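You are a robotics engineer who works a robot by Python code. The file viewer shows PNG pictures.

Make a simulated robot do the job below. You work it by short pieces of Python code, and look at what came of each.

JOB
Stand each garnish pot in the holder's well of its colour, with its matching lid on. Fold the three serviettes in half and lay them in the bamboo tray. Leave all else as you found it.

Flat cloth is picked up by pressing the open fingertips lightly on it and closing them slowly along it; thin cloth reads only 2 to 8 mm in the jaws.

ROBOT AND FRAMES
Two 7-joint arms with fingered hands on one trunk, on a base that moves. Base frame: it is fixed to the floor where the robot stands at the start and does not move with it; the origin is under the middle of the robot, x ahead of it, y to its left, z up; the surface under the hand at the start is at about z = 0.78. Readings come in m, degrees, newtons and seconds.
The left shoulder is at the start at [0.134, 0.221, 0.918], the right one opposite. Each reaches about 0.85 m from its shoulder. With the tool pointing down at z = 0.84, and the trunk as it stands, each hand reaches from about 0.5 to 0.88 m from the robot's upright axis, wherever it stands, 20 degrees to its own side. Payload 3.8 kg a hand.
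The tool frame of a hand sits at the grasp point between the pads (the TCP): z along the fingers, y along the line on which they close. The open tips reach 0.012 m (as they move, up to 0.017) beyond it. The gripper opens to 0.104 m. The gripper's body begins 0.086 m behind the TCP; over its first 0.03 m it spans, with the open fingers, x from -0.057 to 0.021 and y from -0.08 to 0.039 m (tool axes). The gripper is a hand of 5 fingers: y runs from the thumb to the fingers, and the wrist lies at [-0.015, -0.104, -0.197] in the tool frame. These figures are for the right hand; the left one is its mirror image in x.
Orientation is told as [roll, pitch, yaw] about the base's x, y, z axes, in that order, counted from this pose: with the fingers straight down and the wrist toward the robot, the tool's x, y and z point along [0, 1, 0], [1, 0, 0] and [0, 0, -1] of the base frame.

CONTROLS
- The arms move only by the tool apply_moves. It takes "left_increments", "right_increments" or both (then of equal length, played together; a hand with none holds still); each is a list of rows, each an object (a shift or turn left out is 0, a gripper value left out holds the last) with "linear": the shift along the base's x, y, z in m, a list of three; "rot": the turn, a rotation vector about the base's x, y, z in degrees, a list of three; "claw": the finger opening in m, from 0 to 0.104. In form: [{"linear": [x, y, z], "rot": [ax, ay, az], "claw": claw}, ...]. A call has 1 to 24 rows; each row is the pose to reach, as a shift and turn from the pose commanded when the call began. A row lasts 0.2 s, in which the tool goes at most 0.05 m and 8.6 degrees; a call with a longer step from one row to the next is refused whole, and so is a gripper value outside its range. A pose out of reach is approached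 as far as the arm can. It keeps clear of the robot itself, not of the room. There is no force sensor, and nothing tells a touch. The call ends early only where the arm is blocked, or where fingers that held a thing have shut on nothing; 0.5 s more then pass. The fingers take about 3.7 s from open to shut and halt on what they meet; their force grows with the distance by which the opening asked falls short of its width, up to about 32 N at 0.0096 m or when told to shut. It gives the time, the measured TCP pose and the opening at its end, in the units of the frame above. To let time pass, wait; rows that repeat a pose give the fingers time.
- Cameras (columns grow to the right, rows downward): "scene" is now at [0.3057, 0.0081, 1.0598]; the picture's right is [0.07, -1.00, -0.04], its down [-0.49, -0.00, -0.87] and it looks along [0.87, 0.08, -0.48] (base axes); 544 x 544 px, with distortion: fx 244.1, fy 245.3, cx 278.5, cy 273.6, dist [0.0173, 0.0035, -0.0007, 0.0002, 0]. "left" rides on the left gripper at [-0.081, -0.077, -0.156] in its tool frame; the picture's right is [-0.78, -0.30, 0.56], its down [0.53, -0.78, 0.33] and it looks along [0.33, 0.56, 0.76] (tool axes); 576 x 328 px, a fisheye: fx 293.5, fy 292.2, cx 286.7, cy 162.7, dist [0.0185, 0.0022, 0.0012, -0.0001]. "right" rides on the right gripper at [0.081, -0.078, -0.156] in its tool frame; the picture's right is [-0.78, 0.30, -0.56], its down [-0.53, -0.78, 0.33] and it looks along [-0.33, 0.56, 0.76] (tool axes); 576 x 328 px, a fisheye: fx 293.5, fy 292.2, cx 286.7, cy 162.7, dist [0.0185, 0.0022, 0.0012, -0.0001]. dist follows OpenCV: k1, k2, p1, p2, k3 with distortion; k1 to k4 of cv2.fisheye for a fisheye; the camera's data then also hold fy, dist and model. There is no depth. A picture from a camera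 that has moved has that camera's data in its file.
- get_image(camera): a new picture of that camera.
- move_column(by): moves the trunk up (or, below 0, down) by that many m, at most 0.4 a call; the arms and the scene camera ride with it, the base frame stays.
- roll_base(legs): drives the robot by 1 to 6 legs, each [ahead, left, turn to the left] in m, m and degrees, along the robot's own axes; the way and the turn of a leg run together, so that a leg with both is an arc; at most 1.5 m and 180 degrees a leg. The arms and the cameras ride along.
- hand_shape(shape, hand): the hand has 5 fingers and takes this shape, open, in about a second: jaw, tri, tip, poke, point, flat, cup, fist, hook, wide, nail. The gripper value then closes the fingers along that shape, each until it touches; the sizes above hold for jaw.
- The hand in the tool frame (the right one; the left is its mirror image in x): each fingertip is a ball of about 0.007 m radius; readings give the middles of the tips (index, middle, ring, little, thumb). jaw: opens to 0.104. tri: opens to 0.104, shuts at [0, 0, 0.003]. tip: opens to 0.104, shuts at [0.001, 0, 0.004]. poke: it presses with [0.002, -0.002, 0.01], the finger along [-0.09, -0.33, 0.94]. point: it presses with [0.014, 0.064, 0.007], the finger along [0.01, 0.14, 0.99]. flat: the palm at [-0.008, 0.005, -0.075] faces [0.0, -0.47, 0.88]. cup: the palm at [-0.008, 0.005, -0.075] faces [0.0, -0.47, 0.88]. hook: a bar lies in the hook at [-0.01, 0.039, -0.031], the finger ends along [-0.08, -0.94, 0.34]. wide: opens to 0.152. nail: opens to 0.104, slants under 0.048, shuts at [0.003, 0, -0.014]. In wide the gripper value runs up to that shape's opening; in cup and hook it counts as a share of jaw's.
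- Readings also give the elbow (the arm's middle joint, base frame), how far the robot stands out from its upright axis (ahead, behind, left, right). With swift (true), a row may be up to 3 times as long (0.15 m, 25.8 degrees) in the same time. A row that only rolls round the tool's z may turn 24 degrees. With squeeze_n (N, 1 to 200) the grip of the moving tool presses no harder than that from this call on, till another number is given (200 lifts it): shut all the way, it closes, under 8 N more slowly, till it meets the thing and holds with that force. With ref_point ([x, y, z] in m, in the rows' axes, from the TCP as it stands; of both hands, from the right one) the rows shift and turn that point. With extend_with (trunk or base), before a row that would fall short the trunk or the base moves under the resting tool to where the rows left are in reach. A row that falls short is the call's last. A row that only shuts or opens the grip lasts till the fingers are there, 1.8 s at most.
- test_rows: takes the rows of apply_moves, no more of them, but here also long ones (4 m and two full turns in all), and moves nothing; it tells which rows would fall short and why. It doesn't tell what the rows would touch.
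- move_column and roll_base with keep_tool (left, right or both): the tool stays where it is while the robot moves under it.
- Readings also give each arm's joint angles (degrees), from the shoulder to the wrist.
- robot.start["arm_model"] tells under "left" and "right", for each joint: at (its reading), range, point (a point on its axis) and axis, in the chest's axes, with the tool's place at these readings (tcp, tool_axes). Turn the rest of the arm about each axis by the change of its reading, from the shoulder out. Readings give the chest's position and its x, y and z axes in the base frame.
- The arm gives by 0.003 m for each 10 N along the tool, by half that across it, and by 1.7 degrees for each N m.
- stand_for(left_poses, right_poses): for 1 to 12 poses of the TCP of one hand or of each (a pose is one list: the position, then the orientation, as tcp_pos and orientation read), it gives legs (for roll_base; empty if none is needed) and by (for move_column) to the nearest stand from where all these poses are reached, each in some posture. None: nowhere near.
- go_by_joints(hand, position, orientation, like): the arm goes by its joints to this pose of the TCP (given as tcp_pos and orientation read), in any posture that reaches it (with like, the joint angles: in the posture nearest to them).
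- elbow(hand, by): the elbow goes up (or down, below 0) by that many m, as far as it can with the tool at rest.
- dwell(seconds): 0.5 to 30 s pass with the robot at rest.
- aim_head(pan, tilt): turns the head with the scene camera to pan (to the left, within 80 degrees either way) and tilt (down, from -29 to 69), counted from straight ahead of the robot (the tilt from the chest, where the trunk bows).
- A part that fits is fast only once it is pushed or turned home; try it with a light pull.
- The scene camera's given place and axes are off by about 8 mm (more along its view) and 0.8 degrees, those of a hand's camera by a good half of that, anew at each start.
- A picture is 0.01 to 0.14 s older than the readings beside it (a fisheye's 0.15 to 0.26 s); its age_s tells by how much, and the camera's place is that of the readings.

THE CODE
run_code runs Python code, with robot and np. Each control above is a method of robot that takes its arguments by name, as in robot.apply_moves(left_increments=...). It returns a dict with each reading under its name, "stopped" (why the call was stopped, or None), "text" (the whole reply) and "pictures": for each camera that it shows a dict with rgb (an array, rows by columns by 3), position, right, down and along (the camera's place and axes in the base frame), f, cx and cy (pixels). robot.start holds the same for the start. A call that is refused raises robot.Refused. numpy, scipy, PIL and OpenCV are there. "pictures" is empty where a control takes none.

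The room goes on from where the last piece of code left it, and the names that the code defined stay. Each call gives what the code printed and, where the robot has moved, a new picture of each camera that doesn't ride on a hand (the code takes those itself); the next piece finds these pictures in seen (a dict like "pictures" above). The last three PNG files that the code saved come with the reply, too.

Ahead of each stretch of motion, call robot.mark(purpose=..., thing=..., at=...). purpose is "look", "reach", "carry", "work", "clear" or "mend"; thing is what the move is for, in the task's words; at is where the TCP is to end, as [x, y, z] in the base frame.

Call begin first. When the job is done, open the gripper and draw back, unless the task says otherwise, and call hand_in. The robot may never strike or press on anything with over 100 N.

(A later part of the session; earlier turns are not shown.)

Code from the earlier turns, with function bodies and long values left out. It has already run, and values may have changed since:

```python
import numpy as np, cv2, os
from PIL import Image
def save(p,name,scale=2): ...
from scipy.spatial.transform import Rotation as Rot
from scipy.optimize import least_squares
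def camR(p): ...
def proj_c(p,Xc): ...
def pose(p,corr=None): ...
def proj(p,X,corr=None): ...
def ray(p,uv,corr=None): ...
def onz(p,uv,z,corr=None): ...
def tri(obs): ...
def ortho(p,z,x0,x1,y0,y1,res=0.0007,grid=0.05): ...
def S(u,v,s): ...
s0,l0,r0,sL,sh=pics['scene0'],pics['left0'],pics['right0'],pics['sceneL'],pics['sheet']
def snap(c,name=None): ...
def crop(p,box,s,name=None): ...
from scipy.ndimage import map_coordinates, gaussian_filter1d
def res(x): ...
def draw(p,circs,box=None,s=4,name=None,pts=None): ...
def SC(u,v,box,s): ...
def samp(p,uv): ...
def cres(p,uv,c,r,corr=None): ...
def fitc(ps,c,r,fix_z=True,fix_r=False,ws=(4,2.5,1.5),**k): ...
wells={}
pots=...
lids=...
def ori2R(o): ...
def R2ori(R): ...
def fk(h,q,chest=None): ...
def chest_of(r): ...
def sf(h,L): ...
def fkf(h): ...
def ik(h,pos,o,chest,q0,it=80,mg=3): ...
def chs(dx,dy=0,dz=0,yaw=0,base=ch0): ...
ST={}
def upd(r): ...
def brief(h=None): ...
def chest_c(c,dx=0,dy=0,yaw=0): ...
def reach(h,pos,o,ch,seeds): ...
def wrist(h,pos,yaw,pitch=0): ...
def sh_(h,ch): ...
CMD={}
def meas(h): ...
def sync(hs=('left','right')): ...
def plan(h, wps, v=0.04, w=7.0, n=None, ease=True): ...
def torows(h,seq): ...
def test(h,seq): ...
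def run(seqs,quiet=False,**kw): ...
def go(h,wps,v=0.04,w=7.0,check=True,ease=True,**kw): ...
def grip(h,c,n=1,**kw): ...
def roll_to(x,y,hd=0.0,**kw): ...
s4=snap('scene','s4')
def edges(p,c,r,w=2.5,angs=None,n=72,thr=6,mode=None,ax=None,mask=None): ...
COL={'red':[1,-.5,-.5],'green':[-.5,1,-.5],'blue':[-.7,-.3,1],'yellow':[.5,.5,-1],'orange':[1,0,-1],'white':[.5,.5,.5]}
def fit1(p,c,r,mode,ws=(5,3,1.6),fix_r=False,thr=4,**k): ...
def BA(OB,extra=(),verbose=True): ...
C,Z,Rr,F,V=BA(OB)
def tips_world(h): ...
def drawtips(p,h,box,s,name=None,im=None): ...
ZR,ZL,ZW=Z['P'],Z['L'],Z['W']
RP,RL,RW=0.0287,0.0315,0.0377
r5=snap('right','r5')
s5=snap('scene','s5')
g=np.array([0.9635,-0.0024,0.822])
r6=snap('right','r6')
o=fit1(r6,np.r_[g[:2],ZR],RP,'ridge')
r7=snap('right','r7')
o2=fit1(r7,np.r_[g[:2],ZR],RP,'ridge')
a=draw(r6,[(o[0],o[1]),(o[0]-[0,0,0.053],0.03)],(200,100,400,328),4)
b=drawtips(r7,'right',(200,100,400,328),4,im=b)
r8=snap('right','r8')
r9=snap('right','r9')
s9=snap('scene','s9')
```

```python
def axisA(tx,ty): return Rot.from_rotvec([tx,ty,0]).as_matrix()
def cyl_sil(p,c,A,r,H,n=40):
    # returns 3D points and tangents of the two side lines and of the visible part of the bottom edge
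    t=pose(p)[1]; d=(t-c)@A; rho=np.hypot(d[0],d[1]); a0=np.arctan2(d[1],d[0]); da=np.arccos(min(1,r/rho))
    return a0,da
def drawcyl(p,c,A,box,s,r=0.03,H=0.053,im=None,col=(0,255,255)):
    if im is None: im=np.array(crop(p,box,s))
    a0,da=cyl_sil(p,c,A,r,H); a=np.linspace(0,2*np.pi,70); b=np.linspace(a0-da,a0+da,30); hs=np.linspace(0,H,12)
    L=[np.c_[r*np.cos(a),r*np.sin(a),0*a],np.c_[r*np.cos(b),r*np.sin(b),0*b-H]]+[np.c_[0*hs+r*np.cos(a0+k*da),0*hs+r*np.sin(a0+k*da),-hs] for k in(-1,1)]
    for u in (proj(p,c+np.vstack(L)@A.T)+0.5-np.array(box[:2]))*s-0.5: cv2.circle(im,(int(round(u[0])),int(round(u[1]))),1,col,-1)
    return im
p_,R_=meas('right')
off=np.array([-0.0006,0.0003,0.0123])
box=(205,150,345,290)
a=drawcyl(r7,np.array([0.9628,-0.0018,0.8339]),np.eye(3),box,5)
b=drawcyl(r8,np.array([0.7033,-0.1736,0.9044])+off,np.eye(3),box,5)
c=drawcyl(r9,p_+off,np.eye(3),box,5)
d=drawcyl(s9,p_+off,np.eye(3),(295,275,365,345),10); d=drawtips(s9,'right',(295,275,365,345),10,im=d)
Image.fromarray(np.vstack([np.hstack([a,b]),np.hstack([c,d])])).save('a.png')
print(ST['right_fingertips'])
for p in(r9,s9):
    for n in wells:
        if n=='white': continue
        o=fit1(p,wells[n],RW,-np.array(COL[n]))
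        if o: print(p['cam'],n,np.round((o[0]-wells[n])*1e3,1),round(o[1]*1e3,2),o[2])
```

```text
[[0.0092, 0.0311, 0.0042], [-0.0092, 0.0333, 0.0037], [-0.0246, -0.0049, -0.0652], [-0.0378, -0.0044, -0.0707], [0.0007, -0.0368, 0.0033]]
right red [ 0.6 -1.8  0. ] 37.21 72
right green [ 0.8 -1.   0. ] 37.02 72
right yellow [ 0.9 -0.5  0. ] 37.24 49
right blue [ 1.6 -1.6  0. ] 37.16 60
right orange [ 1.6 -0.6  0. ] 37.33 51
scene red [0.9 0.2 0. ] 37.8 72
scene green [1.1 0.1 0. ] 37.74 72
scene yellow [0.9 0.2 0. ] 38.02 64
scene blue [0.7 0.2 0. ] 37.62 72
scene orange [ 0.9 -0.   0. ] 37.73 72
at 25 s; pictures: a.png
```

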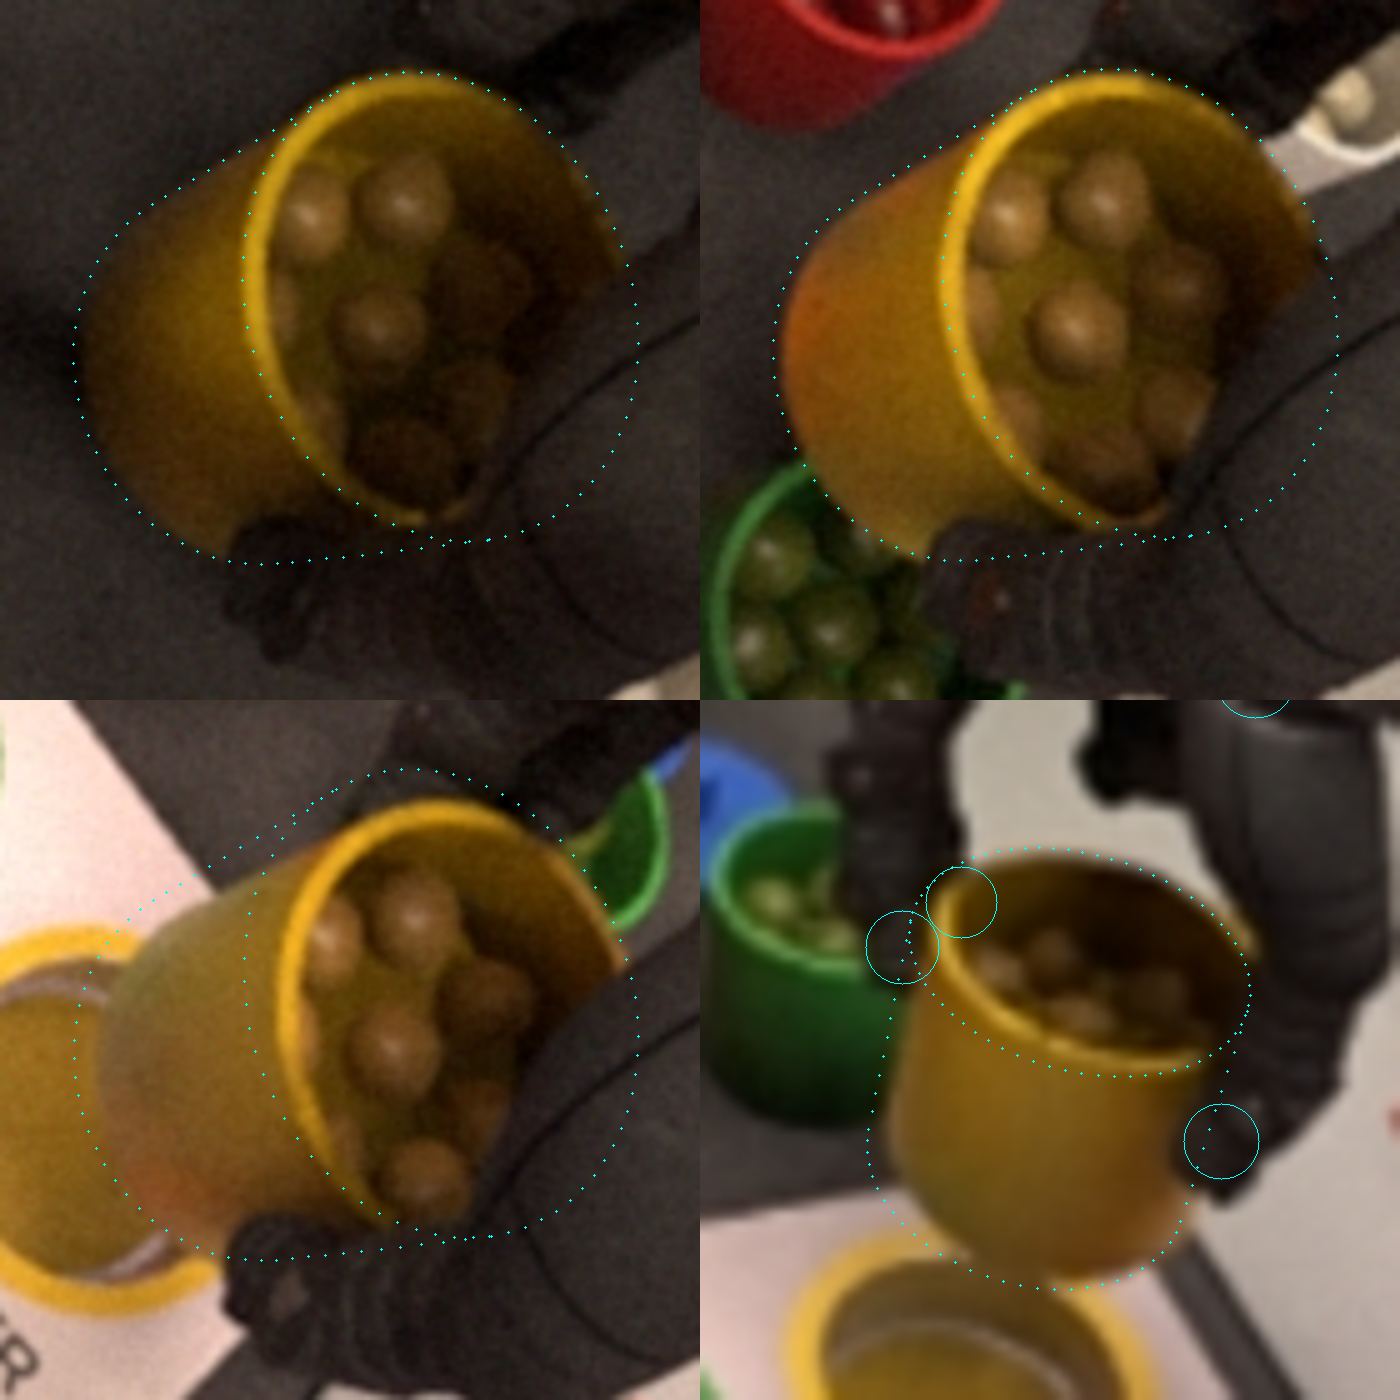

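```python
def curve_edges(p,u,nn,w,mode,thr):
    t=np.c_[-nn[:,1],nn[:,0]]; ss=np.arange(-w-3,w+3.01,0.2)
    pr=np.mean([samp(p,(u[:,None]+ss[None,:,None]*nn[:,None]+k*t[:,None]).reshape(-1,2)).reshape(len(u),len(ss),3) for k in(-0.8,0,0.8)],0)
    if isinstance(mode,str) and mode=='ridge': m=-gaussian_filter1d(pr.sum(2)/2,4.5,axis=1,order=2)/0.04
    else:
        g=gaussian_filter1d(pr,2.5,axis=1,order=1)/0.2
        m=np.linalg.norm(g,axis=2) if mode is None else g@np.array(mode,float)
    m2=m[:,15:-15]; j=m2.argmax(1); i=np.arange(len(u)); ok=(j>0)&(j<m2.shape[1]-1)&(m2[i,j]>thr)
    j=np.clip(j,1,m2.shape[1]-2); d=0.5*(m2[i,j-1]-m2[i,j+1])/(m2[i,j-1]-2*m2[i,j]+m2[i,j+1]-1e-9)
    return u+(ss[j+15]+0.2*np.clip(d,-1,1))[:,None]*nn,ok
def pot_model(p,c,A,r,H):
    a0,da=cyl_sil(p,c,A,r,H); out=[]
    a=np.linspace(0,2*np.pi,60,endpoint=False); cs=lambda a:np.c_[np.cos(a),np.sin(a),0*a]; tg=lambda a:np.c_[-np.sin(a),np.cos(a),0*a]
    out.append(('ridge',(r-0.0012)*cs(a),tg(a),cs(a)))
    b=np.linspace(a0-da,a0+da,30); out.append(('edge',r*cs(b)-[0,0,H],tg(b),cs(b)))
    hs=np.linspace(0.006,H-0.003,14)
    for k in(-1,1):
        aa=np.full(len(hs),a0+k*da); out.append(('edge',r*cs(aa)-np.outer(hs,[0,0,1]),np.tile([0,0,1.],(len(hs),1)),cs(aa)))
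    return out
def fitpot(ps,c,tilt=(0,0),r=0.0298,H=0.0525,ws=(7,4,2.5,1.5),mode=None,sz=0.003,st=3.0,thr=5):
    x=np.r_[c,tilt].astype(float); c0=np.array(c,float)
    for w in ws:
        D=[]
        for p in ps:
            A=axisA(*x[3:]); 
            for kind,X,T,N in pot_model(p,x[:3],A,r,H):
                u=proj(p,x[:3]+X@A.T); t=proj(p,x[:3]+(X+1e-4*T)@A.T)-u; t/=np.linalg.norm(t,axis=1)[:,None]; nn=np.c_[t[:,1],-t[:,0]]
                nn*=np.sign(((proj(p,x[:3]+(X+1e-4*N)@A.T)-u)*nn).sum(1))[:,None]
                e,ok=curve_edges(p,u,nn,w*(0.6 if p['cam']=='scene' and w>2.5 else 1),'ridge' if kind=='ridge' else mode,thr)
                D.append((p,X[ok],e[ok],nn[ok]))
        def f(x):
            A=axisA(*x[3:]); return np.concatenate([((proj(p,x[:3]+X@A.T)-e)*nn).sum(1) for p,X,e,nn in D if len(X)]+[[(x[2]-c0[2])/sz*0.4],x[3:]/np.radians(st)*0.4])
        so=least_squares(f,x,x_scale=[.001,.001,.001,.02,.02],loss='cauchy',f_scale=max(0.4,w/4)); x=so.x
    A=axisA(*x[3:]); return x[:3],A,x[:3]-A[:,2]*H,int((np.abs(so.fun)<0.6).sum()),len(so.fun)
for ps in([r7],):
    print(fitpot(ps,[0.9628,-0.0018,0.8339],mode=[-.5,-.5,1],thr=3))
cst=p_+off+R_@[-0.005,0,0]
for ps in([r9],[s9],[r9,s9]):
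    c,A,bt,n1,n2=fitpot(ps,cst,mode=[-.5,-.5,1],thr=3); print('rim',np.round((c-p_)*1e3,1),'bottom',np.round((bt-p_)*1e3,1),A[:,2],n1,n2)
a=drawcyl(r9,c,A,box,5); d=drawcyl(s9,c,A,(295,275,365,345),10); Image.fromarray(np.hstack([a,d])).save('a.png')
```

```text
(array([ 0.9631, -0.0019,  0.8337]), array([[ 0.9999,  0.0001, -0.0113],
       [ 0.0001,  0.9999,  0.0159],
       [ 0.0113, -0.0159,  0.9998]]), array([ 0.9637, -0.0027,  0.7812]), 59, 77)
rim [ 0.5 -5.2 10.5] bottom [ -0.3  -3.4 -41.9] [ 0.0151 -0.0335  0.9993] 48 60
rim [ 0.7 -5.  12.4] bottom [  2.4  -4.4 -40.1] [-0.0315 -0.0108  0.9994] 78 88
rim [ 0.  -5.  12.7] bottom [  1.8  -3.9 -39.8] [-0.0328 -0.0224  0.9992] 113 134
at 25 s; pictures: a.png
```

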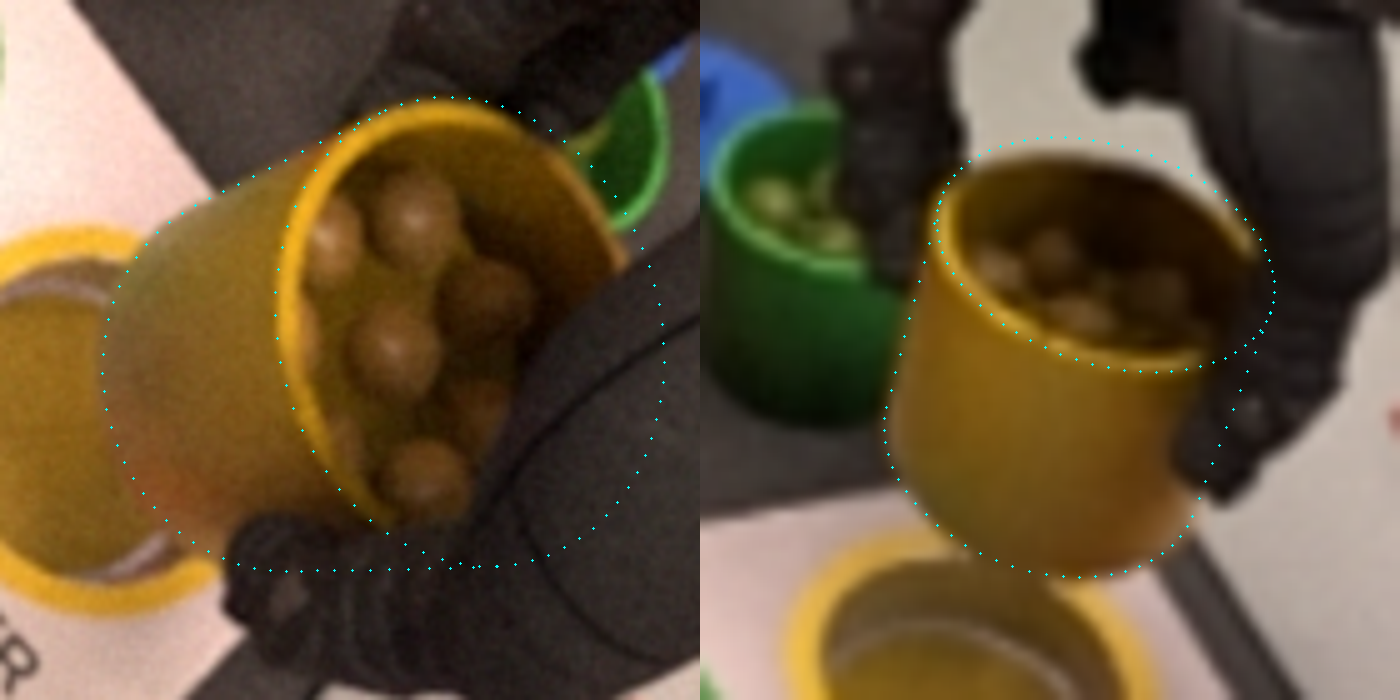

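```python
go('right',[([0.5596,-0.1902,0.852],[0,0,25],None,0.02)])
def look_pot(n,guess_off,mode=None,show=True):
    r=snap('right'); s=snap('scene'); p_,R_=meas('right'); cst=p_+guess_off
    mode=-np.array(COL[n]) if mode is None else mode
    out={}
    for nm,ps in(('hand',[r]),('scene',[s]),('both',[r,s])):
        c,A,bt,n1,n2=fitpot(ps,cst,mode=mode if n!='white' else None,thr=3); out[nm]=(c,A,bt); print(nm,'rim',np.round((c-p_)*1e3,1),'bottom',np.round((bt-p_)*1e3,1),np.round(np.degrees(A[:2,2]),1),n1,n2,'bottom-well',np.round((bt-wells[n])*1e3,1))
    for p in(r,s):
        D=[]
        for m in wells:
            if m=='white': continue
            o=fit1(p,wells[m],RW,-np.array(COL[m]),fix_r=(m==n))
            if o and o[2]>25: D.append('%s %s r%.1f n%d'%(m,np.round((o[0]-wells[m])[:2]*1e3,1),o[1]*1e3,o[2]))
        print(p['cam'],'; '.join(D))
    if show:
        c,A,bt=out['both']; ims=[]
        for p,hw in((r,80),(s,40)):
            u=proj(p,c-[0,0,0.03])[0].astype(int); bx=(u[0]-hw,u[1]-hw,u[0]+hw,u[1]+hw); sc=720//(2*hw) if hw==40 else 4.5
            im=draw(p,[(wells[n],RW),(wells[n],0.032)],bx,sc); ims.append(drawcyl(p,c,A,bx,sc,r=0.0298,H=0.0525,im=im,col=(255,0,255)))
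        Image.fromarray(np.hstack(ims)).save('a.png')
    return out,r,s
out,r,s=look_pot('yellow',np.array([0,-0.005,0.012]))
```

```text
right [0.5587, -0.1905, 0.8522] [-0.2, 0.2, 24.9] w 0.0512 err mm [-0.9 -0.3  0.2] q [79.4, 76.8, -67.1, 126.8, -111.6, 59.4, -151.6] elb [0.233, -0.475, 1.038] trunk -0.153 t 26.2
hand rim [ 0.7 -5.1 10.1] bottom [ -0.1  -3.8 -42.4] [ 0.9 -1.4] 47 61 bottom-well [-1.  -0.9  4.5]
scene rim [ 7.3 -9.2  3.5] bottom [  8.3  -9.7 -49. ] [-1.1  0.6] 57 66 bottom-well [ 7.5 -6.8 -2.1]
both rim [ 0.1 -5.  11.2] bottom [ -0.6  -3.9 -41.3] [ 0.8 -1.3] 89 119 bottom-well [-1.4 -0.9  5.6]
right red [-0.8 -2.6] r37.2 n72; green [-0.6 -1.8] r37.1 n72; yellow [-0.2 -1.5] r37.7 n37; blue [ 0.3 -2.5] r37.2 n52; orange [ 0.2 -1.2] r37.3 n44
scene red [0.5 0.1] r37.8 n72; green [ 0.8 -0.1] r37.7 n72; yellow [0.1 0.2] r37.7 n48; blue [0.2 0.1] r37.7 n72; orange [ 0.4 -0.3] r37.8 n72
at 26 s; pictures: scene, a.png
```

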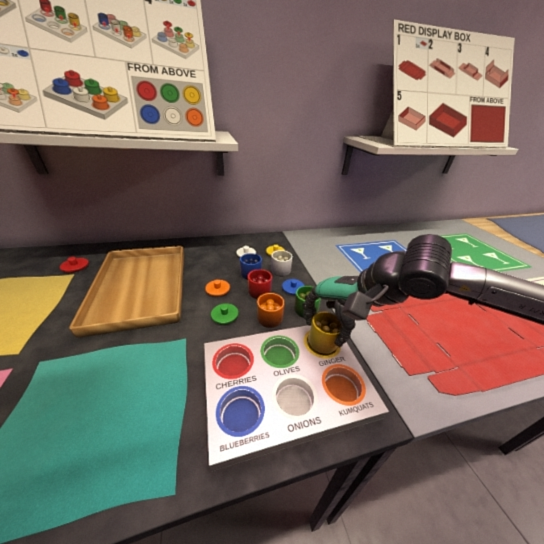

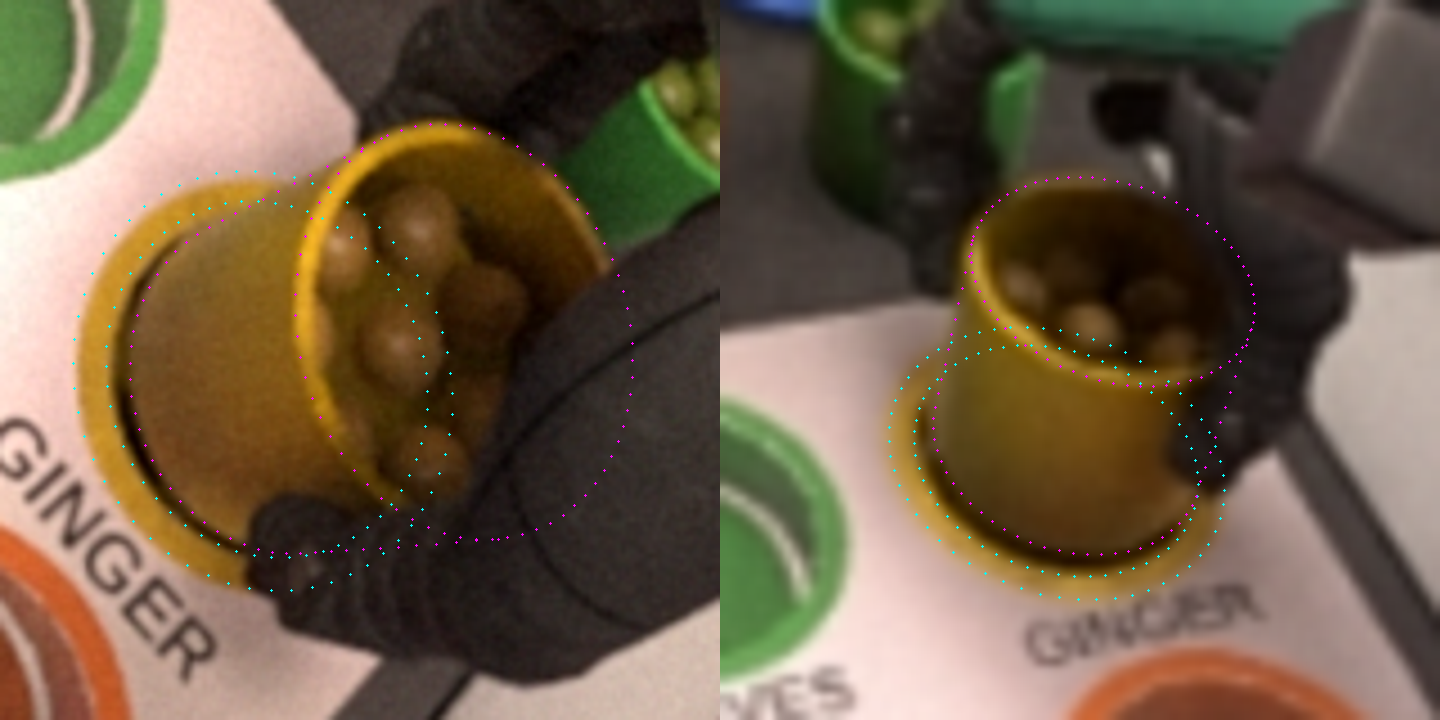

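```python
for p in (r9,s9,r0,s4):
  for n in ['red','green']:
    o=fit1(p,wells[n],RW,-np.array(COL[n])); c=o[0]; t=pose(p)[1]; a0=np.degrees(np.arctan2(c[1]-t[1],c[0]-t[0])); a=np.radians(a0+np.linspace(-35,35,15))
    zs=np.arange(0.010,0.030,0.0005)
    sc=[samp(p,proj(p,c-[0,0,z]+0.0305*np.c_[np.cos(a),np.sin(a),0*a])).min(1).mean() for z in zs]
    print(p['cam'],n,zs[np.argmax(sc)])
go('right',[([0.5606,-0.1906,0.844],None,None,0.006),([0.5606,-0.1906,0.832],None,None,0.007)],ease=False)
out,r,s=look_pot('yellow',np.array([0,-0.005,0.012]))
```

```text
right red 0.023000000000000013
right green 0.023500000000000014
scene red 0.023000000000000013
scene green 0.023000000000000013
right red 0.022500000000000013
right green 0.022500000000000013
scene red 0.022500000000000013
scene green 0.023000000000000013
right [0.5603, -0.1908, 0.8325] [-0.2, 0.2, 24.8] w 0.051 err mm [-0.3 -0.2  0.5] q [77.3, 76.5, -68.3, 126.1, -114.3, 57.0, -151.0] elb [0.2331, -0.4749, 1.0332] trunk -0.153 t 27.9
hand rim [-2.3 -4.5 14.5] bottom [ -4.7  -3.5 -37.9] [ 2.5 -1.1] 44 60 bottom-well [ -3.9  -0.8 -10.8]
scene rim [-0.5 -4.6 12.4] bottom [ -1.5  -6.5 -40.1] [1.1 2. ] 63 74 bottom-well [ -0.7  -3.8 -12.9]
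both rim [-2.1 -4.4 14.2] bottom [ -4.4  -3.7 -38.2] [ 2.5 -0.8] 90 131 bottom-well [ -3.7  -1.  -11. ]
right red [-0.1 -1.9] r37.3 n72; green [ 0.1 -1.2] r37.2 n72; yellow [ 0.3 -1.2] r37.7 n35; blue [ 0.8 -1.8] r37.3 n47; orange [ 0.7 -1. ] r37.4 n41
scene red [0.5 0.1] r37.8 n72; green [ 0.7 -0.1] r37.8 n72; yellow [0.  0.2] r37.7 n42; blue [0.2 0.1] r37.7 n72; orange [ 0.4 -0.2] r37.8 n72
at 28 s; pictures: scene, a.png
```

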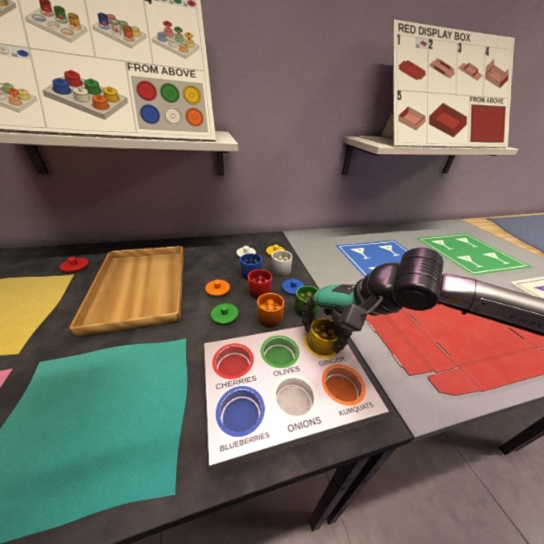

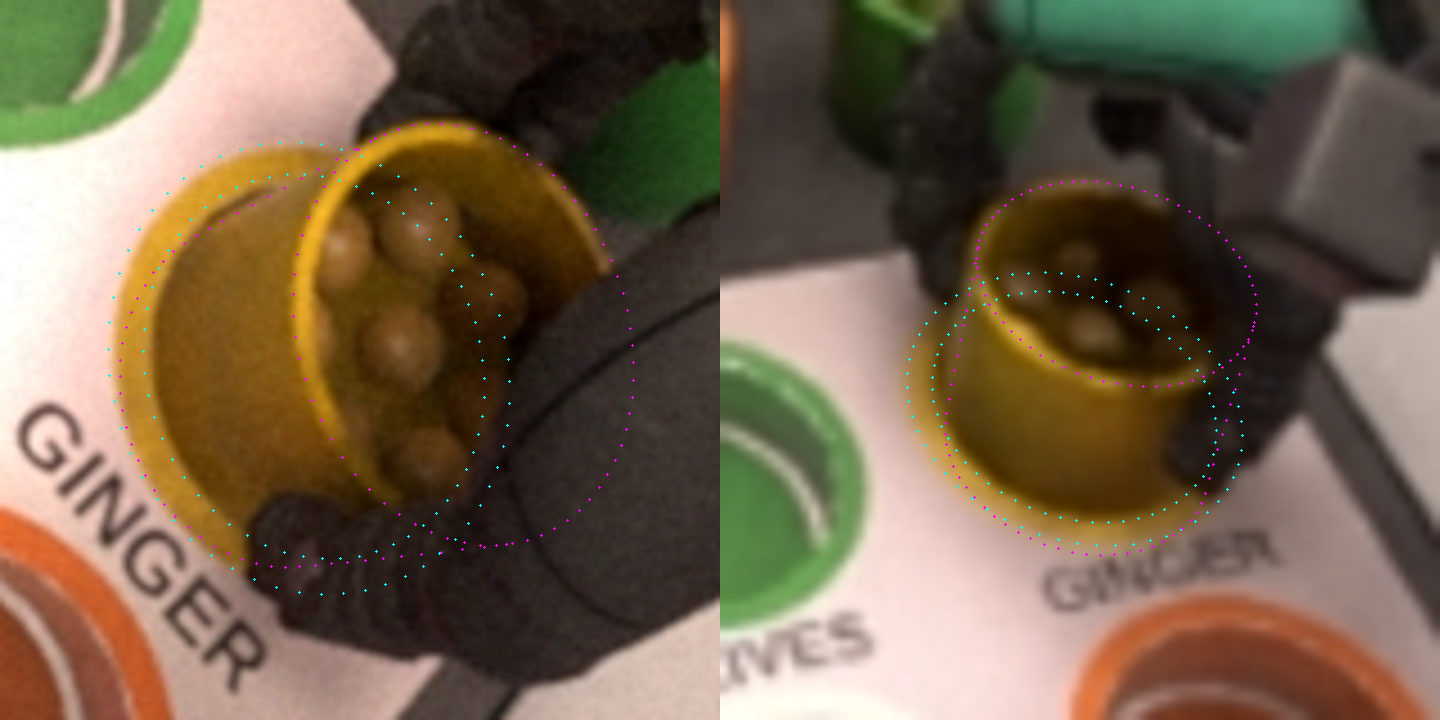

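```python
go('right',[([0.5604,-0.1906,0.8235],None,None,0.005)],ease=False)
robot.mark(purpose="clear", thing="yellow garnish pot", at=[0.5604,-0.1906,0.87])
grip('right',0.078)
robot.mark(purpose="reach", thing="green garnish pot", at=[0.679,-0.204,0.822])
go('right',[([0.5604,-0.1906,0.862],None,None,0.025),([0.61,-0.197,0.882],[0,0,22],0.086),([0.679,-0.204,0.864],[0,0,20],0.086,0.03)])
def look_pick(n,h='right'):
    r=snap(h); o=fit1(r,pots[n],RP,'ridge'); print(n,o[:3],np.round((o[0]-pots[n])*1e3,1))
    draw(r,[(o[0],o[1]),(o[0]-[0,0,0.0525],0.03)],None,2,'a.png'); return o[0],r
c,r=look_pick('green')
s=snap('scene'); o=fit1(s,np.r_[wells['yellow'][:2],0.836],RP,'ridge'); print(o[:3]); draw(s,[(o[0],o[1])],(180,230,420,480),4,'b.png');
```

```text
right [0.5601, -0.1904, 0.8258] [-0.2, 0.1, 24.8] w 0.0512 err mm [-0.3  0.2  2.3] q [76.5, 76.3, -68.8, 125.9, -115.5, 56.2, -150.7] elb [0.234, -0.475, 1.0321] trunk -0.153 t 28.6
right [0.5601, -0.1905, 0.8248] [-0.2, 0.2, 24.8] w 0.0774 err mm [-0.3  0.1  1.3] q [76.4, 76.4, -68.8, 125.9, -115.5, 56.1, -150.7] elb [0.2331, -0.4749, 1.0319] trunk -0.153 t 30.3
right [0.6784, -0.2037, 0.8654] [-0.1, 0.2, 20.0] w 0.0851 err mm [-0.6  0.3  1.4] q [85.1, 58.7, -67.0, 99.4, -110.8, 63.4, -159.5] elb [0.3131, -0.4319, 1.0208] trunk -0.153 t 32.3
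green (array([ 0.678 , -0.2034,  0.8339]), np.float64(0.028489887169337303), 71) [-0.1  0.3  0. ]
(array([ 0.5605, -0.1949,  0.836 ]), np.float64(0.02892109489689808), 72)
at 32 s; pictures: scene, a.png, b.png
```

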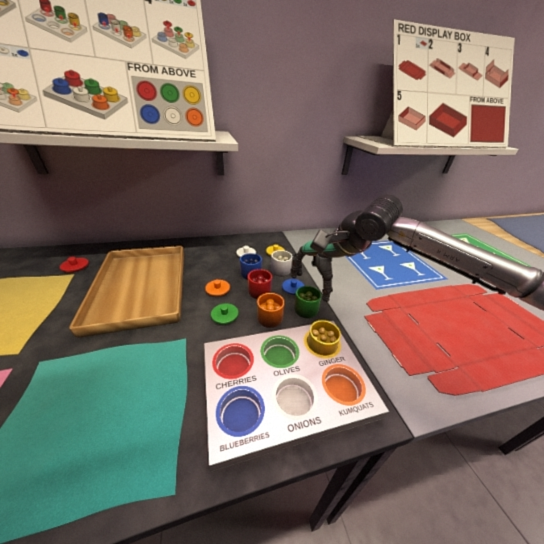

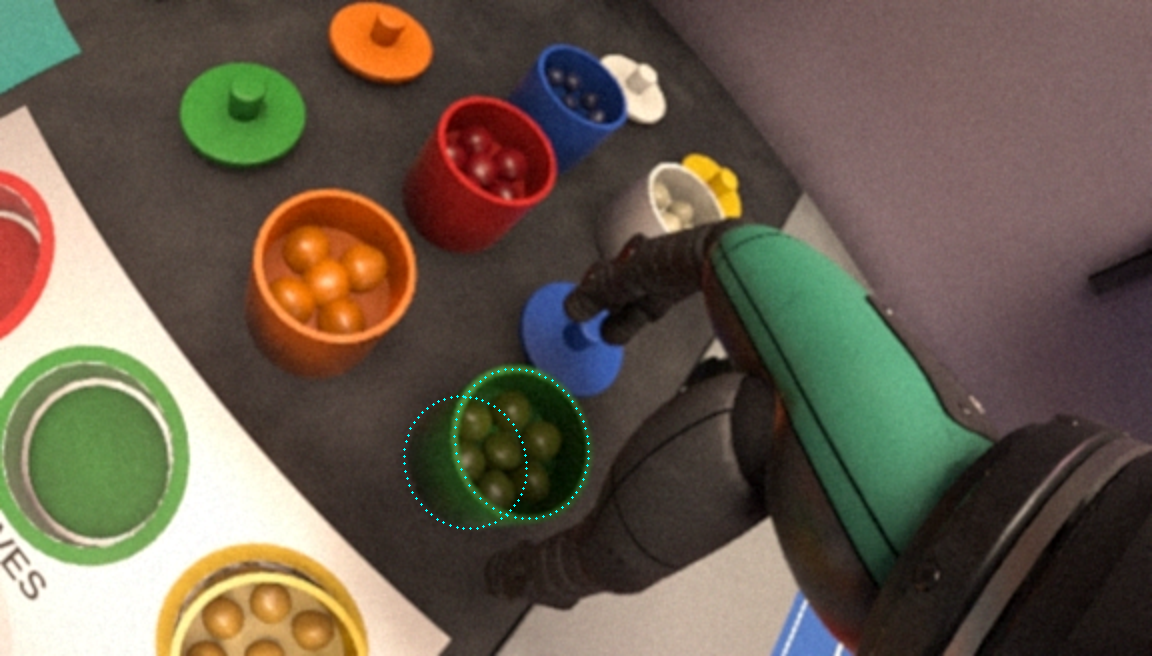

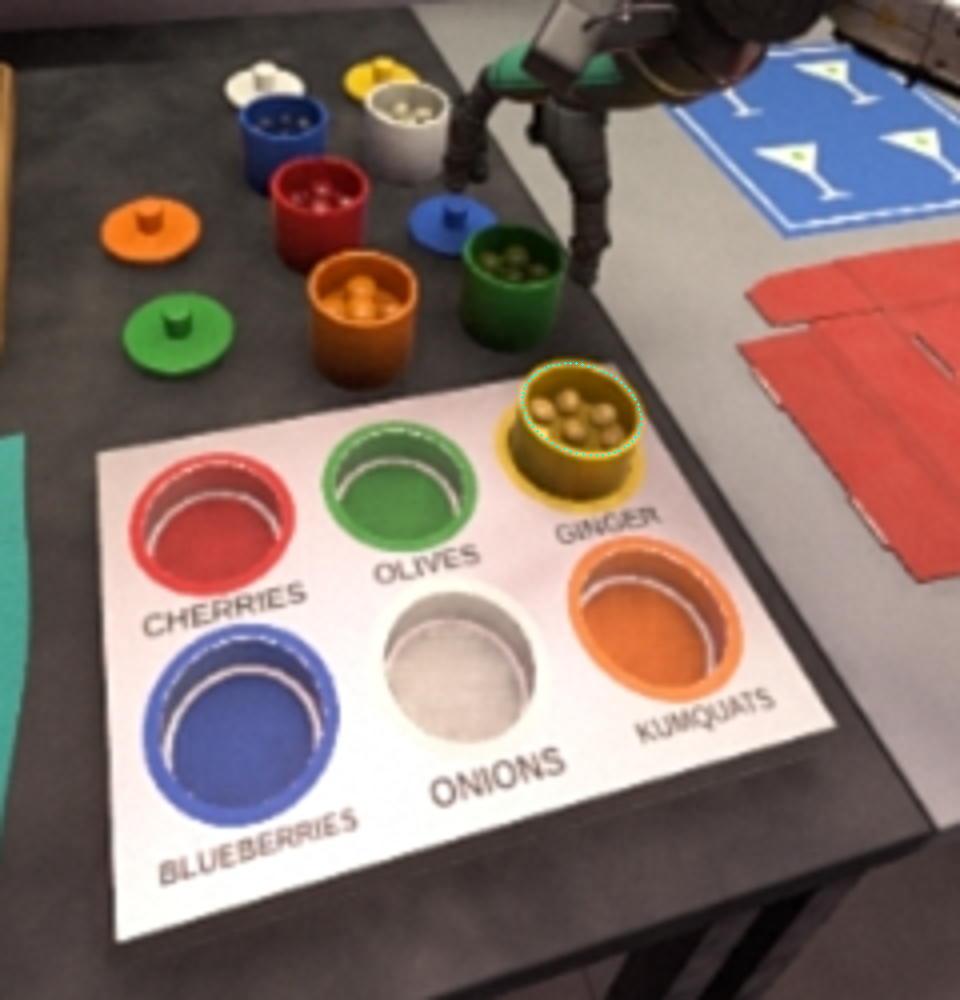

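```python
def pick_pot(n,c,yaw,op=0.078):
    sync(['right']); R=ori2R([0,0,yaw]); g=np.r_[c[:2],0.8225]+R@[0.0015,0.001,0]
    go('right',[(g+[0,0,0.018],[0,0,yaw],op+0.004,0.022),(g,None,op,0.014)])
    grip('right',0.0,squeeze_n=10); print(ST['right_fingertips'])
    r=snap('right'); p_,R_=meas('right'); cc,A,bt,n1,n2=fitpot([r],np.r_[c[:2],ZR],mode=None if n=='white' else -np.array(COL[n]),thr=3,sz=0.001,st=1)
    offt=R_.T@(cc-p_); print('in hand (tool)',np.round(offt*1e3,1),n1,n2); return g,offt
def over_well(n,offt,yaw,z=0.852):
    R=ori2R([0,0,yaw]); o=R@offt; return np.r_[wells[n][:2]+[0.0005,-0.0008]-o[:2],z]
g,offt=pick_pot('green',c,20)
robot.mark(purpose="carry", thing="green garnish pot", at=[0.557,-0.104,0.826])
t=over_well('green',offt,30)
go('right',[(g+[0,0,0.03],None,None,0.02),([0.655,-0.185,0.893],[0,0,22],None,0.03),([0.575,-0.118,0.89],[0,0,29],None,0.035),(t,[0,0,30],None,0.02)])
out,r,s=look_pot('green',meas('right')[1]@offt)
```

```text
right [0.6782, -0.202, 0.8227] [0.2, -0.2, 20.1] w 0.0804 err mm [-0.2 -0.4  0.2] q [80.8, 58.7, -68.7, 99.0, -113.9, 57.9, -158.6] elb [0.309, -0.432, 1.0071] trunk -0.153 t 33.5
right [0.6785, -0.202, 0.8222] [0.2, -0.2, 20.1] w 0.052 err mm [ 0.1 -0.4 -0.3] q [80.8, 58.7, -68.7, 99.0, -114.0, 57.8, -158.6] elb [0.309, -0.432, 1.0071] trunk -0.153 t 35.6
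[[0.0094, 0.0311, 0.0036], [-0.0087, 0.0333, 0.0043], [-0.0247, -0.0063, -0.0605], [-0.0367, -0.0079, -0.0656], [-0.0002, -0.0362, 0.004]]
in hand (tool) [ -2.1  -2.5 -12. ] 33 49
right [0.5587, -0.1018, 0.8515] [0.0, -0.3, 30.0] w 0.0517 err mm [ 0.1 -0.2 -0.5] q [81.6, 62.1, -69.7, 126.1, -118.6, 65.1, -144.5] elb [0.2959, -0.442, 1.0162] trunk -0.153 t 38.1
hand rim [-0.8 -3.2 10.9] bottom [ -0.3  -3.1 -41.6] [-0.5 -0.1] 39 52 bottom-well [ 1.4 -1.1  4.6]
scene rim [-12.    0.3  29.1] bottom [-12.7  -8.  -22.7] [0.8 9.1] 48 61 bottom-well [-11.   -6.   23.5]
both rim [-0.9 -3.3 11.5] bottom [ -0.5  -3.1 -40.9] [-0.4 -0.2] 59 100 bottom-well [ 1.1 -1.1  5.2]
right red [-1.7 -1.9] r36.9 n72; green [-0.5 -0.9] r37.7 n34; blue [ 0.2 -1.8] r36.8 n72
scene red [0.3 0.2] r37.9 n72; green [0.3 0.1] r37.7 n46; yellow [0.  0.2] r37.8 n52; blue [0.  0.2] r37.6 n72; orange [ 0.2 -0.1] r37.7 n72
at 38 s; pictures: scene, a.png
```

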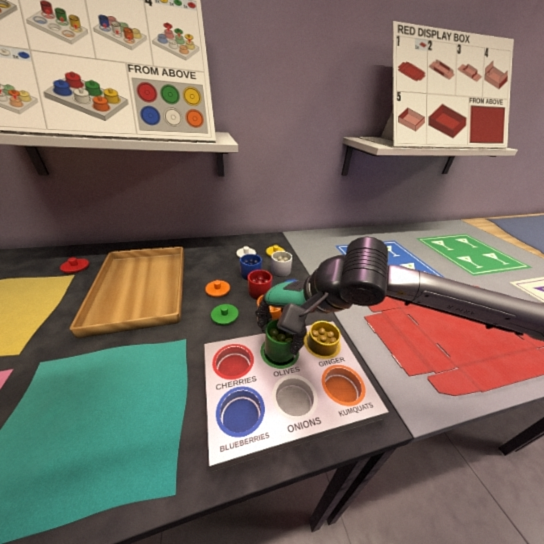

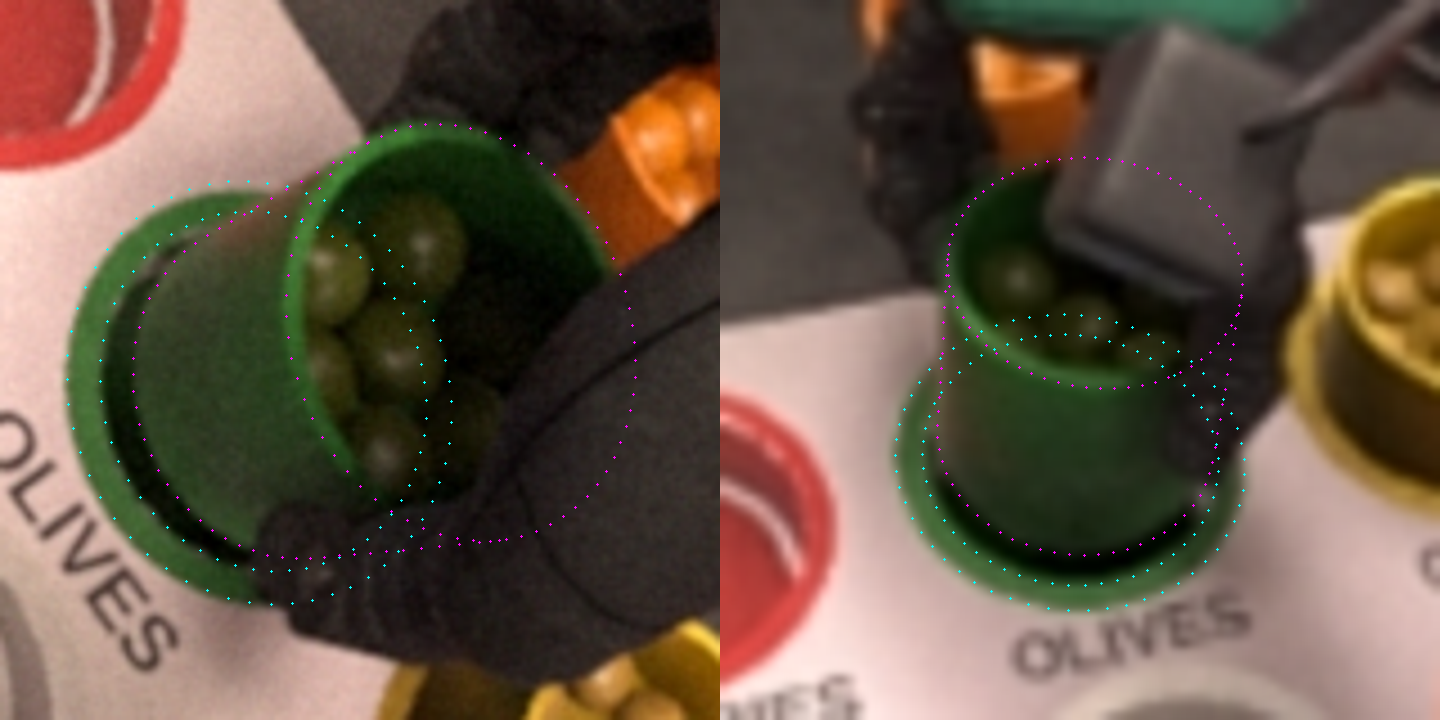

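```python
def seat(n,d,z=0.8245):
    p,R=CMD['right']; t=p+np.r_[d,0]
    go('right',[(np.r_[t[:2],0.844],None,None,0.006),(np.r_[t[:2],z],None,None,0.008)],ease=False)
    return t
def rim_in_hand(n,offt):
    r=snap('right'); p_,R_=meas('right'); o=fit1(r,p_+R_@offt,RP,'ridge',fix_r=True); d=R_.T@(o[0]-p_)-offt; print('rim shift in hand',np.round(d*1e3,1),o[2]); return np.linalg.norm(d),r
t=seat('green',[-0.001,0.0])
d,r=rim_in_hand('green',offt); save(r,'b.png',1.5)
assert d<0.004
robot.mark(purpose="clear", thing="green garnish pot", at=[t[0],t[1],0.87])
grip('right',0.076)
robot.mark(purpose="reach", thing="red garnish pot", at=[0.764,-0.103,0.822])
go('right',[(np.r_[t[:2],0.862],None,None,0.025),([0.62,-0.104,0.89],[0,0,12],0.082),([0.73,-0.103,0.885],[0,0,-25],0.082),([0.764,-0.103,0.864],[0,0,-33],0.082,0.03)])
c,r=look_pick('red')
```

```text
right [0.5574, -0.1018, 0.8249] [0.0, -0.3, 30.0] w 0.0513 err mm [-0.2 -0.2  0.4] q [78.6, 62.3, -71.4, 125.9, -122.6, 62.2, -143.6] elb [0.292, -0.4431, 1.0069] trunk -0.153 t 39.3
rim shift in hand [ 0.4 -0.9 -0. ] 33
right [0.5575, -0.1018, 0.8245] [0.0, -0.3, 30.0] w 0.0756 err mm [-0.1 -0.2  0. ] q [78.6, 62.3, -71.4, 125.9, -122.6, 62.2, -143.6] elb [0.292, -0.442, 1.0069] trunk -0.153 t 40.8
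right [0.7633, -0.1029, 0.8641] [0.0, -0.2, -32.9] w 0.0815 err mm [-0.7  0.1  0.1] q [93.4, 21.2, -74.2, 69.6, -139.8, 89.8, -103.1] elb [0.421, -0.2749, 1.0238] trunk -0.153 t 43.9
red (array([ 0.7665, -0.104 ,  0.8339]), np.float64(0.028635148080233003), 62) [ 2.6 -0.8  0. ]
at 44 s; pictures: scene, b.png, a.png
```

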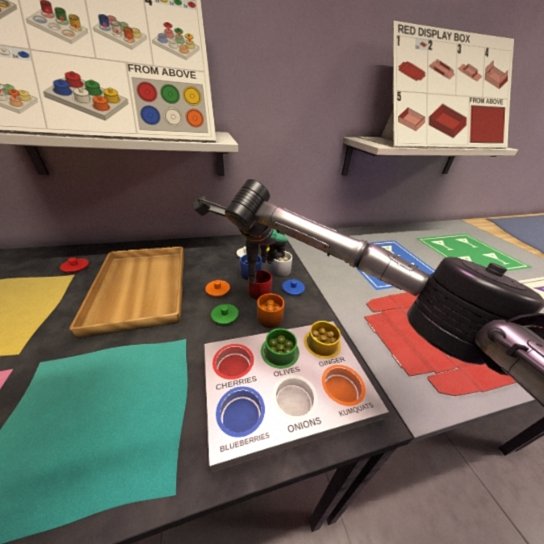

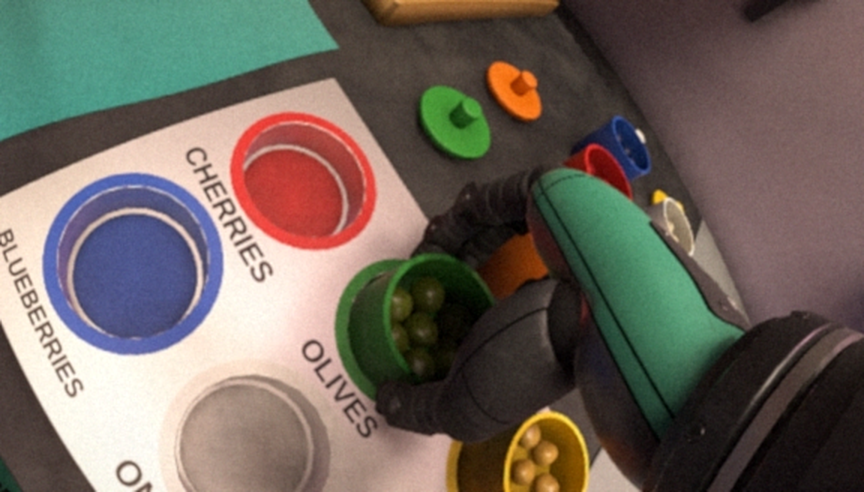

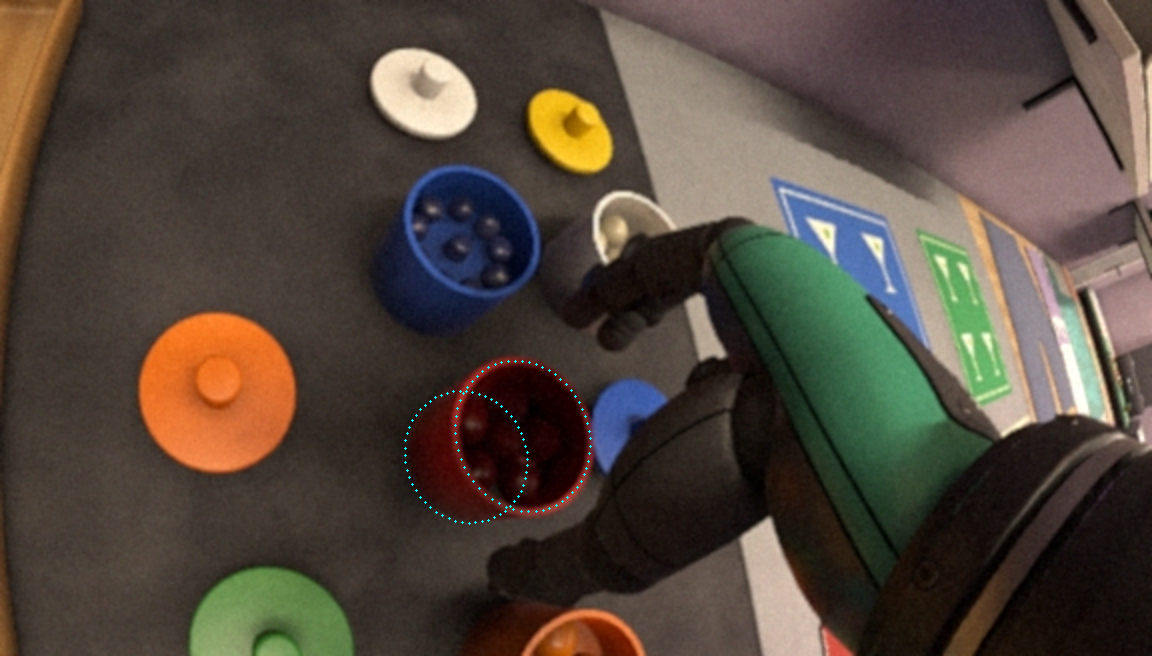

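```python
g,offt=pick_pot('red',c,-33,op=0.076)
robot.mark(purpose="carry", thing="red garnish pot", at=[0.555,-0.014,0.826])
t=over_well('red',offt,5)
go('right',[(g+[0,0,0.03],None,None,0.02),([0.74,-0.085,0.892],[0,0,-28],None,0.03),([0.58,-0.02,0.89],[0,0,2],None,0.04),(t,[0,0,5],None,0.02)])
out,r,s=look_pot('red',meas('right')[1]@offt)
```

```text
right [0.7689, -0.1037, 0.8219] [0.0, -0.3, -32.8] w 0.0756 err mm [ 0.7 -0.4 -0.6] q [90.4, 20.4, -76.3, 66.9, -141.5, 85.2, -101.7] elb [0.4199, -0.2711, 1.0081] trunk -0.153 t 45.1
right [0.7688, -0.1036, 0.8216] [0.0, -0.2, -32.8] w 0.0519 err mm [ 0.6 -0.3 -0.9] q [90.4, 20.4, -76.3, 66.9, -141.5, 85.2, -101.7] elb [0.4199, -0.2711, 1.0081] trunk -0.153 t 47.0
[[0.0082, 0.0296, 0.0041], [-0.0088, 0.0322, 0.0038], [-0.0245, -0.0071, -0.0603], [-0.036, -0.0074, -0.0649], [-0.0002, -0.0374, 0.0027]]
in hand (tool) [ -1.   -3.4 -15.3] 58 73
right [0.5588, -0.0142, 0.8519] [0.1, 0.1, 5.0] w 0.0514 err mm [ 0.3 -0.5 -0.1] q [86.4, 38.4, -76.1, 122.2, -135.7, 89.8, -106.4] elb [0.38, -0.355, 1.0] trunk -0.153 t 49.8
hand rim [-2.4 -2.7 11.1] bottom [ -2.1  -1.8 -41.4] [-0.3 -1. ] 58 65 bottom-well [ 2.  -1.9  5.2]
scene rim [ 1.  -3.2  5.6] bottom [  2.3  -7.1 -46.8] [-1.3  4.3] 42 64 bottom-well [ 6.4 -7.2 -0.2]
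both rim [-2.6 -2.6 11.5] bottom [ -2.2  -1.7 -41. ] [-0.4 -1. ] 81 122 bottom-well [ 1.9 -1.8  5.6]
right red [-0.3 -0.3] r37.7 n35; blue [0.9 0.6] r36.9 n32
scene red [0.2 0.1] r37.7 n51; green [0.7 0.1] r37.5 n49; yellow [0.4 0.2] r37.8 n53; blue [0.3 0.3] r37.5 n72; orange [ 0.4 -0.2] r37.7 n72
at 50 s; pictures: scene, a.png
```

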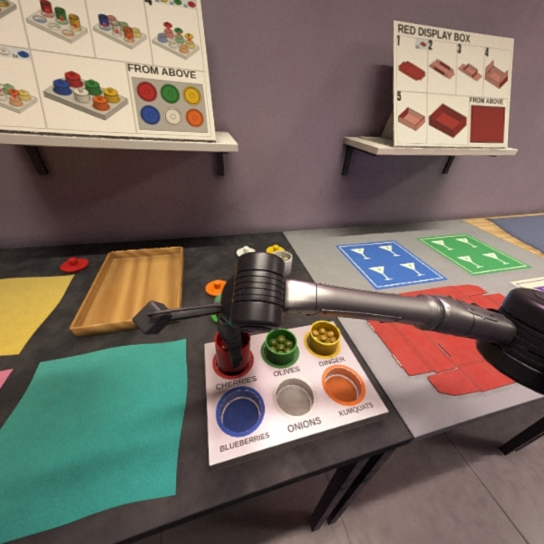

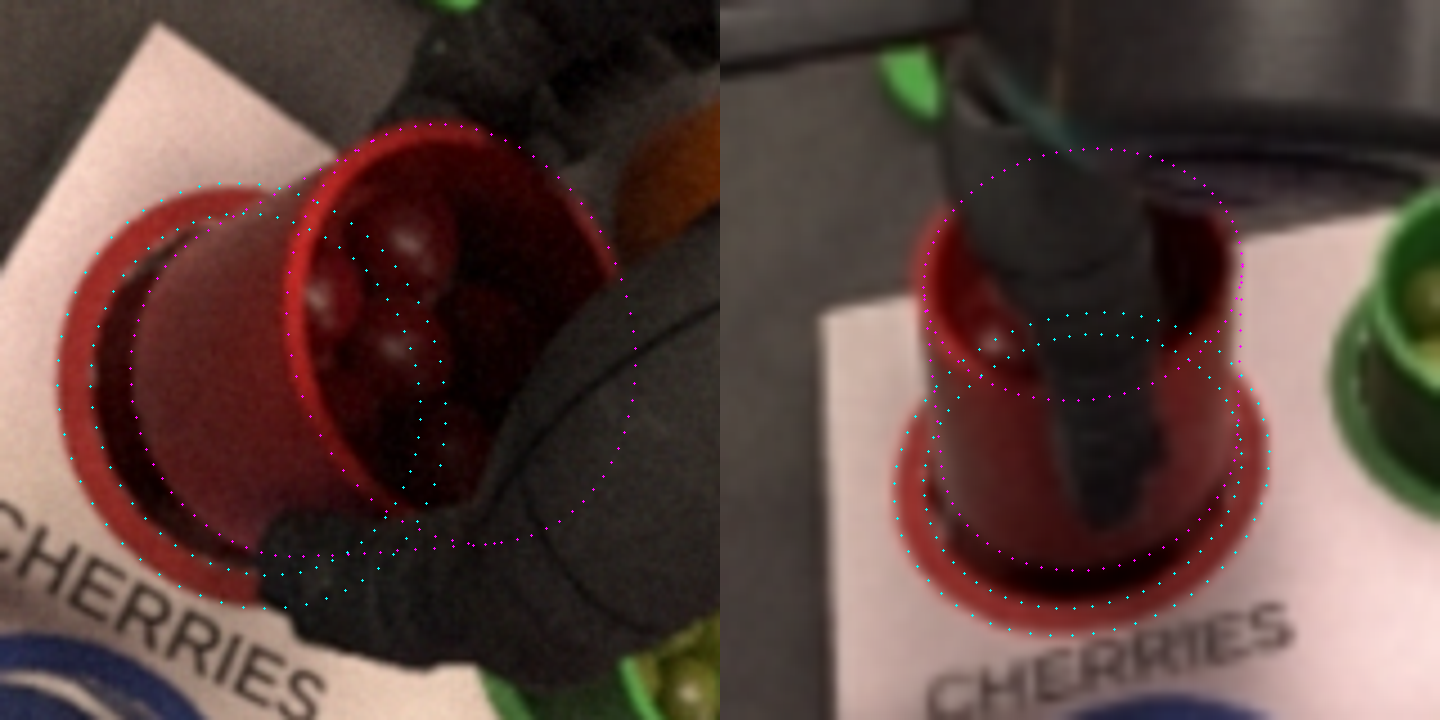

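```python
offt=meas('right')[1].T@(out['hand'][0]-meas('right')[0]); offt[2]=-0.0115
t=seat('red',[-0.0016,0.0009])
d,r=rim_in_hand('red',offt); save(r,'b.png',1.5)
assert d<0.004
robot.mark(purpose="clear", thing="red garnish pot", at=[t[0],t[1],0.87])
grip('right',0.076)
robot.mark(purpose="reach", thing="orange garnish pot", at=[0.666,-0.109,0.822])
go('right',[(np.r_[t[:2],0.862],None,None,0.025),([0.60,-0.05,0.884],[0,0,14],0.082),([0.667,-0.109,0.864],[0,0,25],0.084,0.03)])
c,r=look_pick('orange')
```

```text
right [0.5572, -0.0127, 0.8243] [0.0, 0.1, 5.0] w 0.0509 err mm [ 0.3  0.1 -0.2] q [84.1, 38.4, -78.7, 121.8, -139.4, 87.5, -105.1] elb [0.377, -0.3552, 0.989] trunk -0.153 t 51.1
rim shift in hand [ 0.5  0.2 -0. ] 30
right [0.5572, -0.0127, 0.8244] [0.1, 0.1, 5.0] w 0.0766 err mm [ 0.3  0.1 -0.1] q [84.1, 38.4, -78.6, 121.8, -139.4, 87.5, -105.1] elb [0.377, -0.3552, 0.989] trunk -0.153 t 52.7
right [0.6676, -0.11, 0.8636] [-0.2, 0.0, 24.9] w 0.083 err mm [ 0.6 -1.  -0.4] q [86.9, 49.0, -70.2, 101.7, -116.1, 65.7, -152.2] elb [0.3491, -0.399, 1.015] trunk -0.153 t 54.9
orange (array([ 0.6663, -0.1091,  0.8339]), np.float64(0.028425370307353214), 72) [ 0.3 -0.1  0. ]
at 55 s; pictures: scene, b.png, a.png
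```

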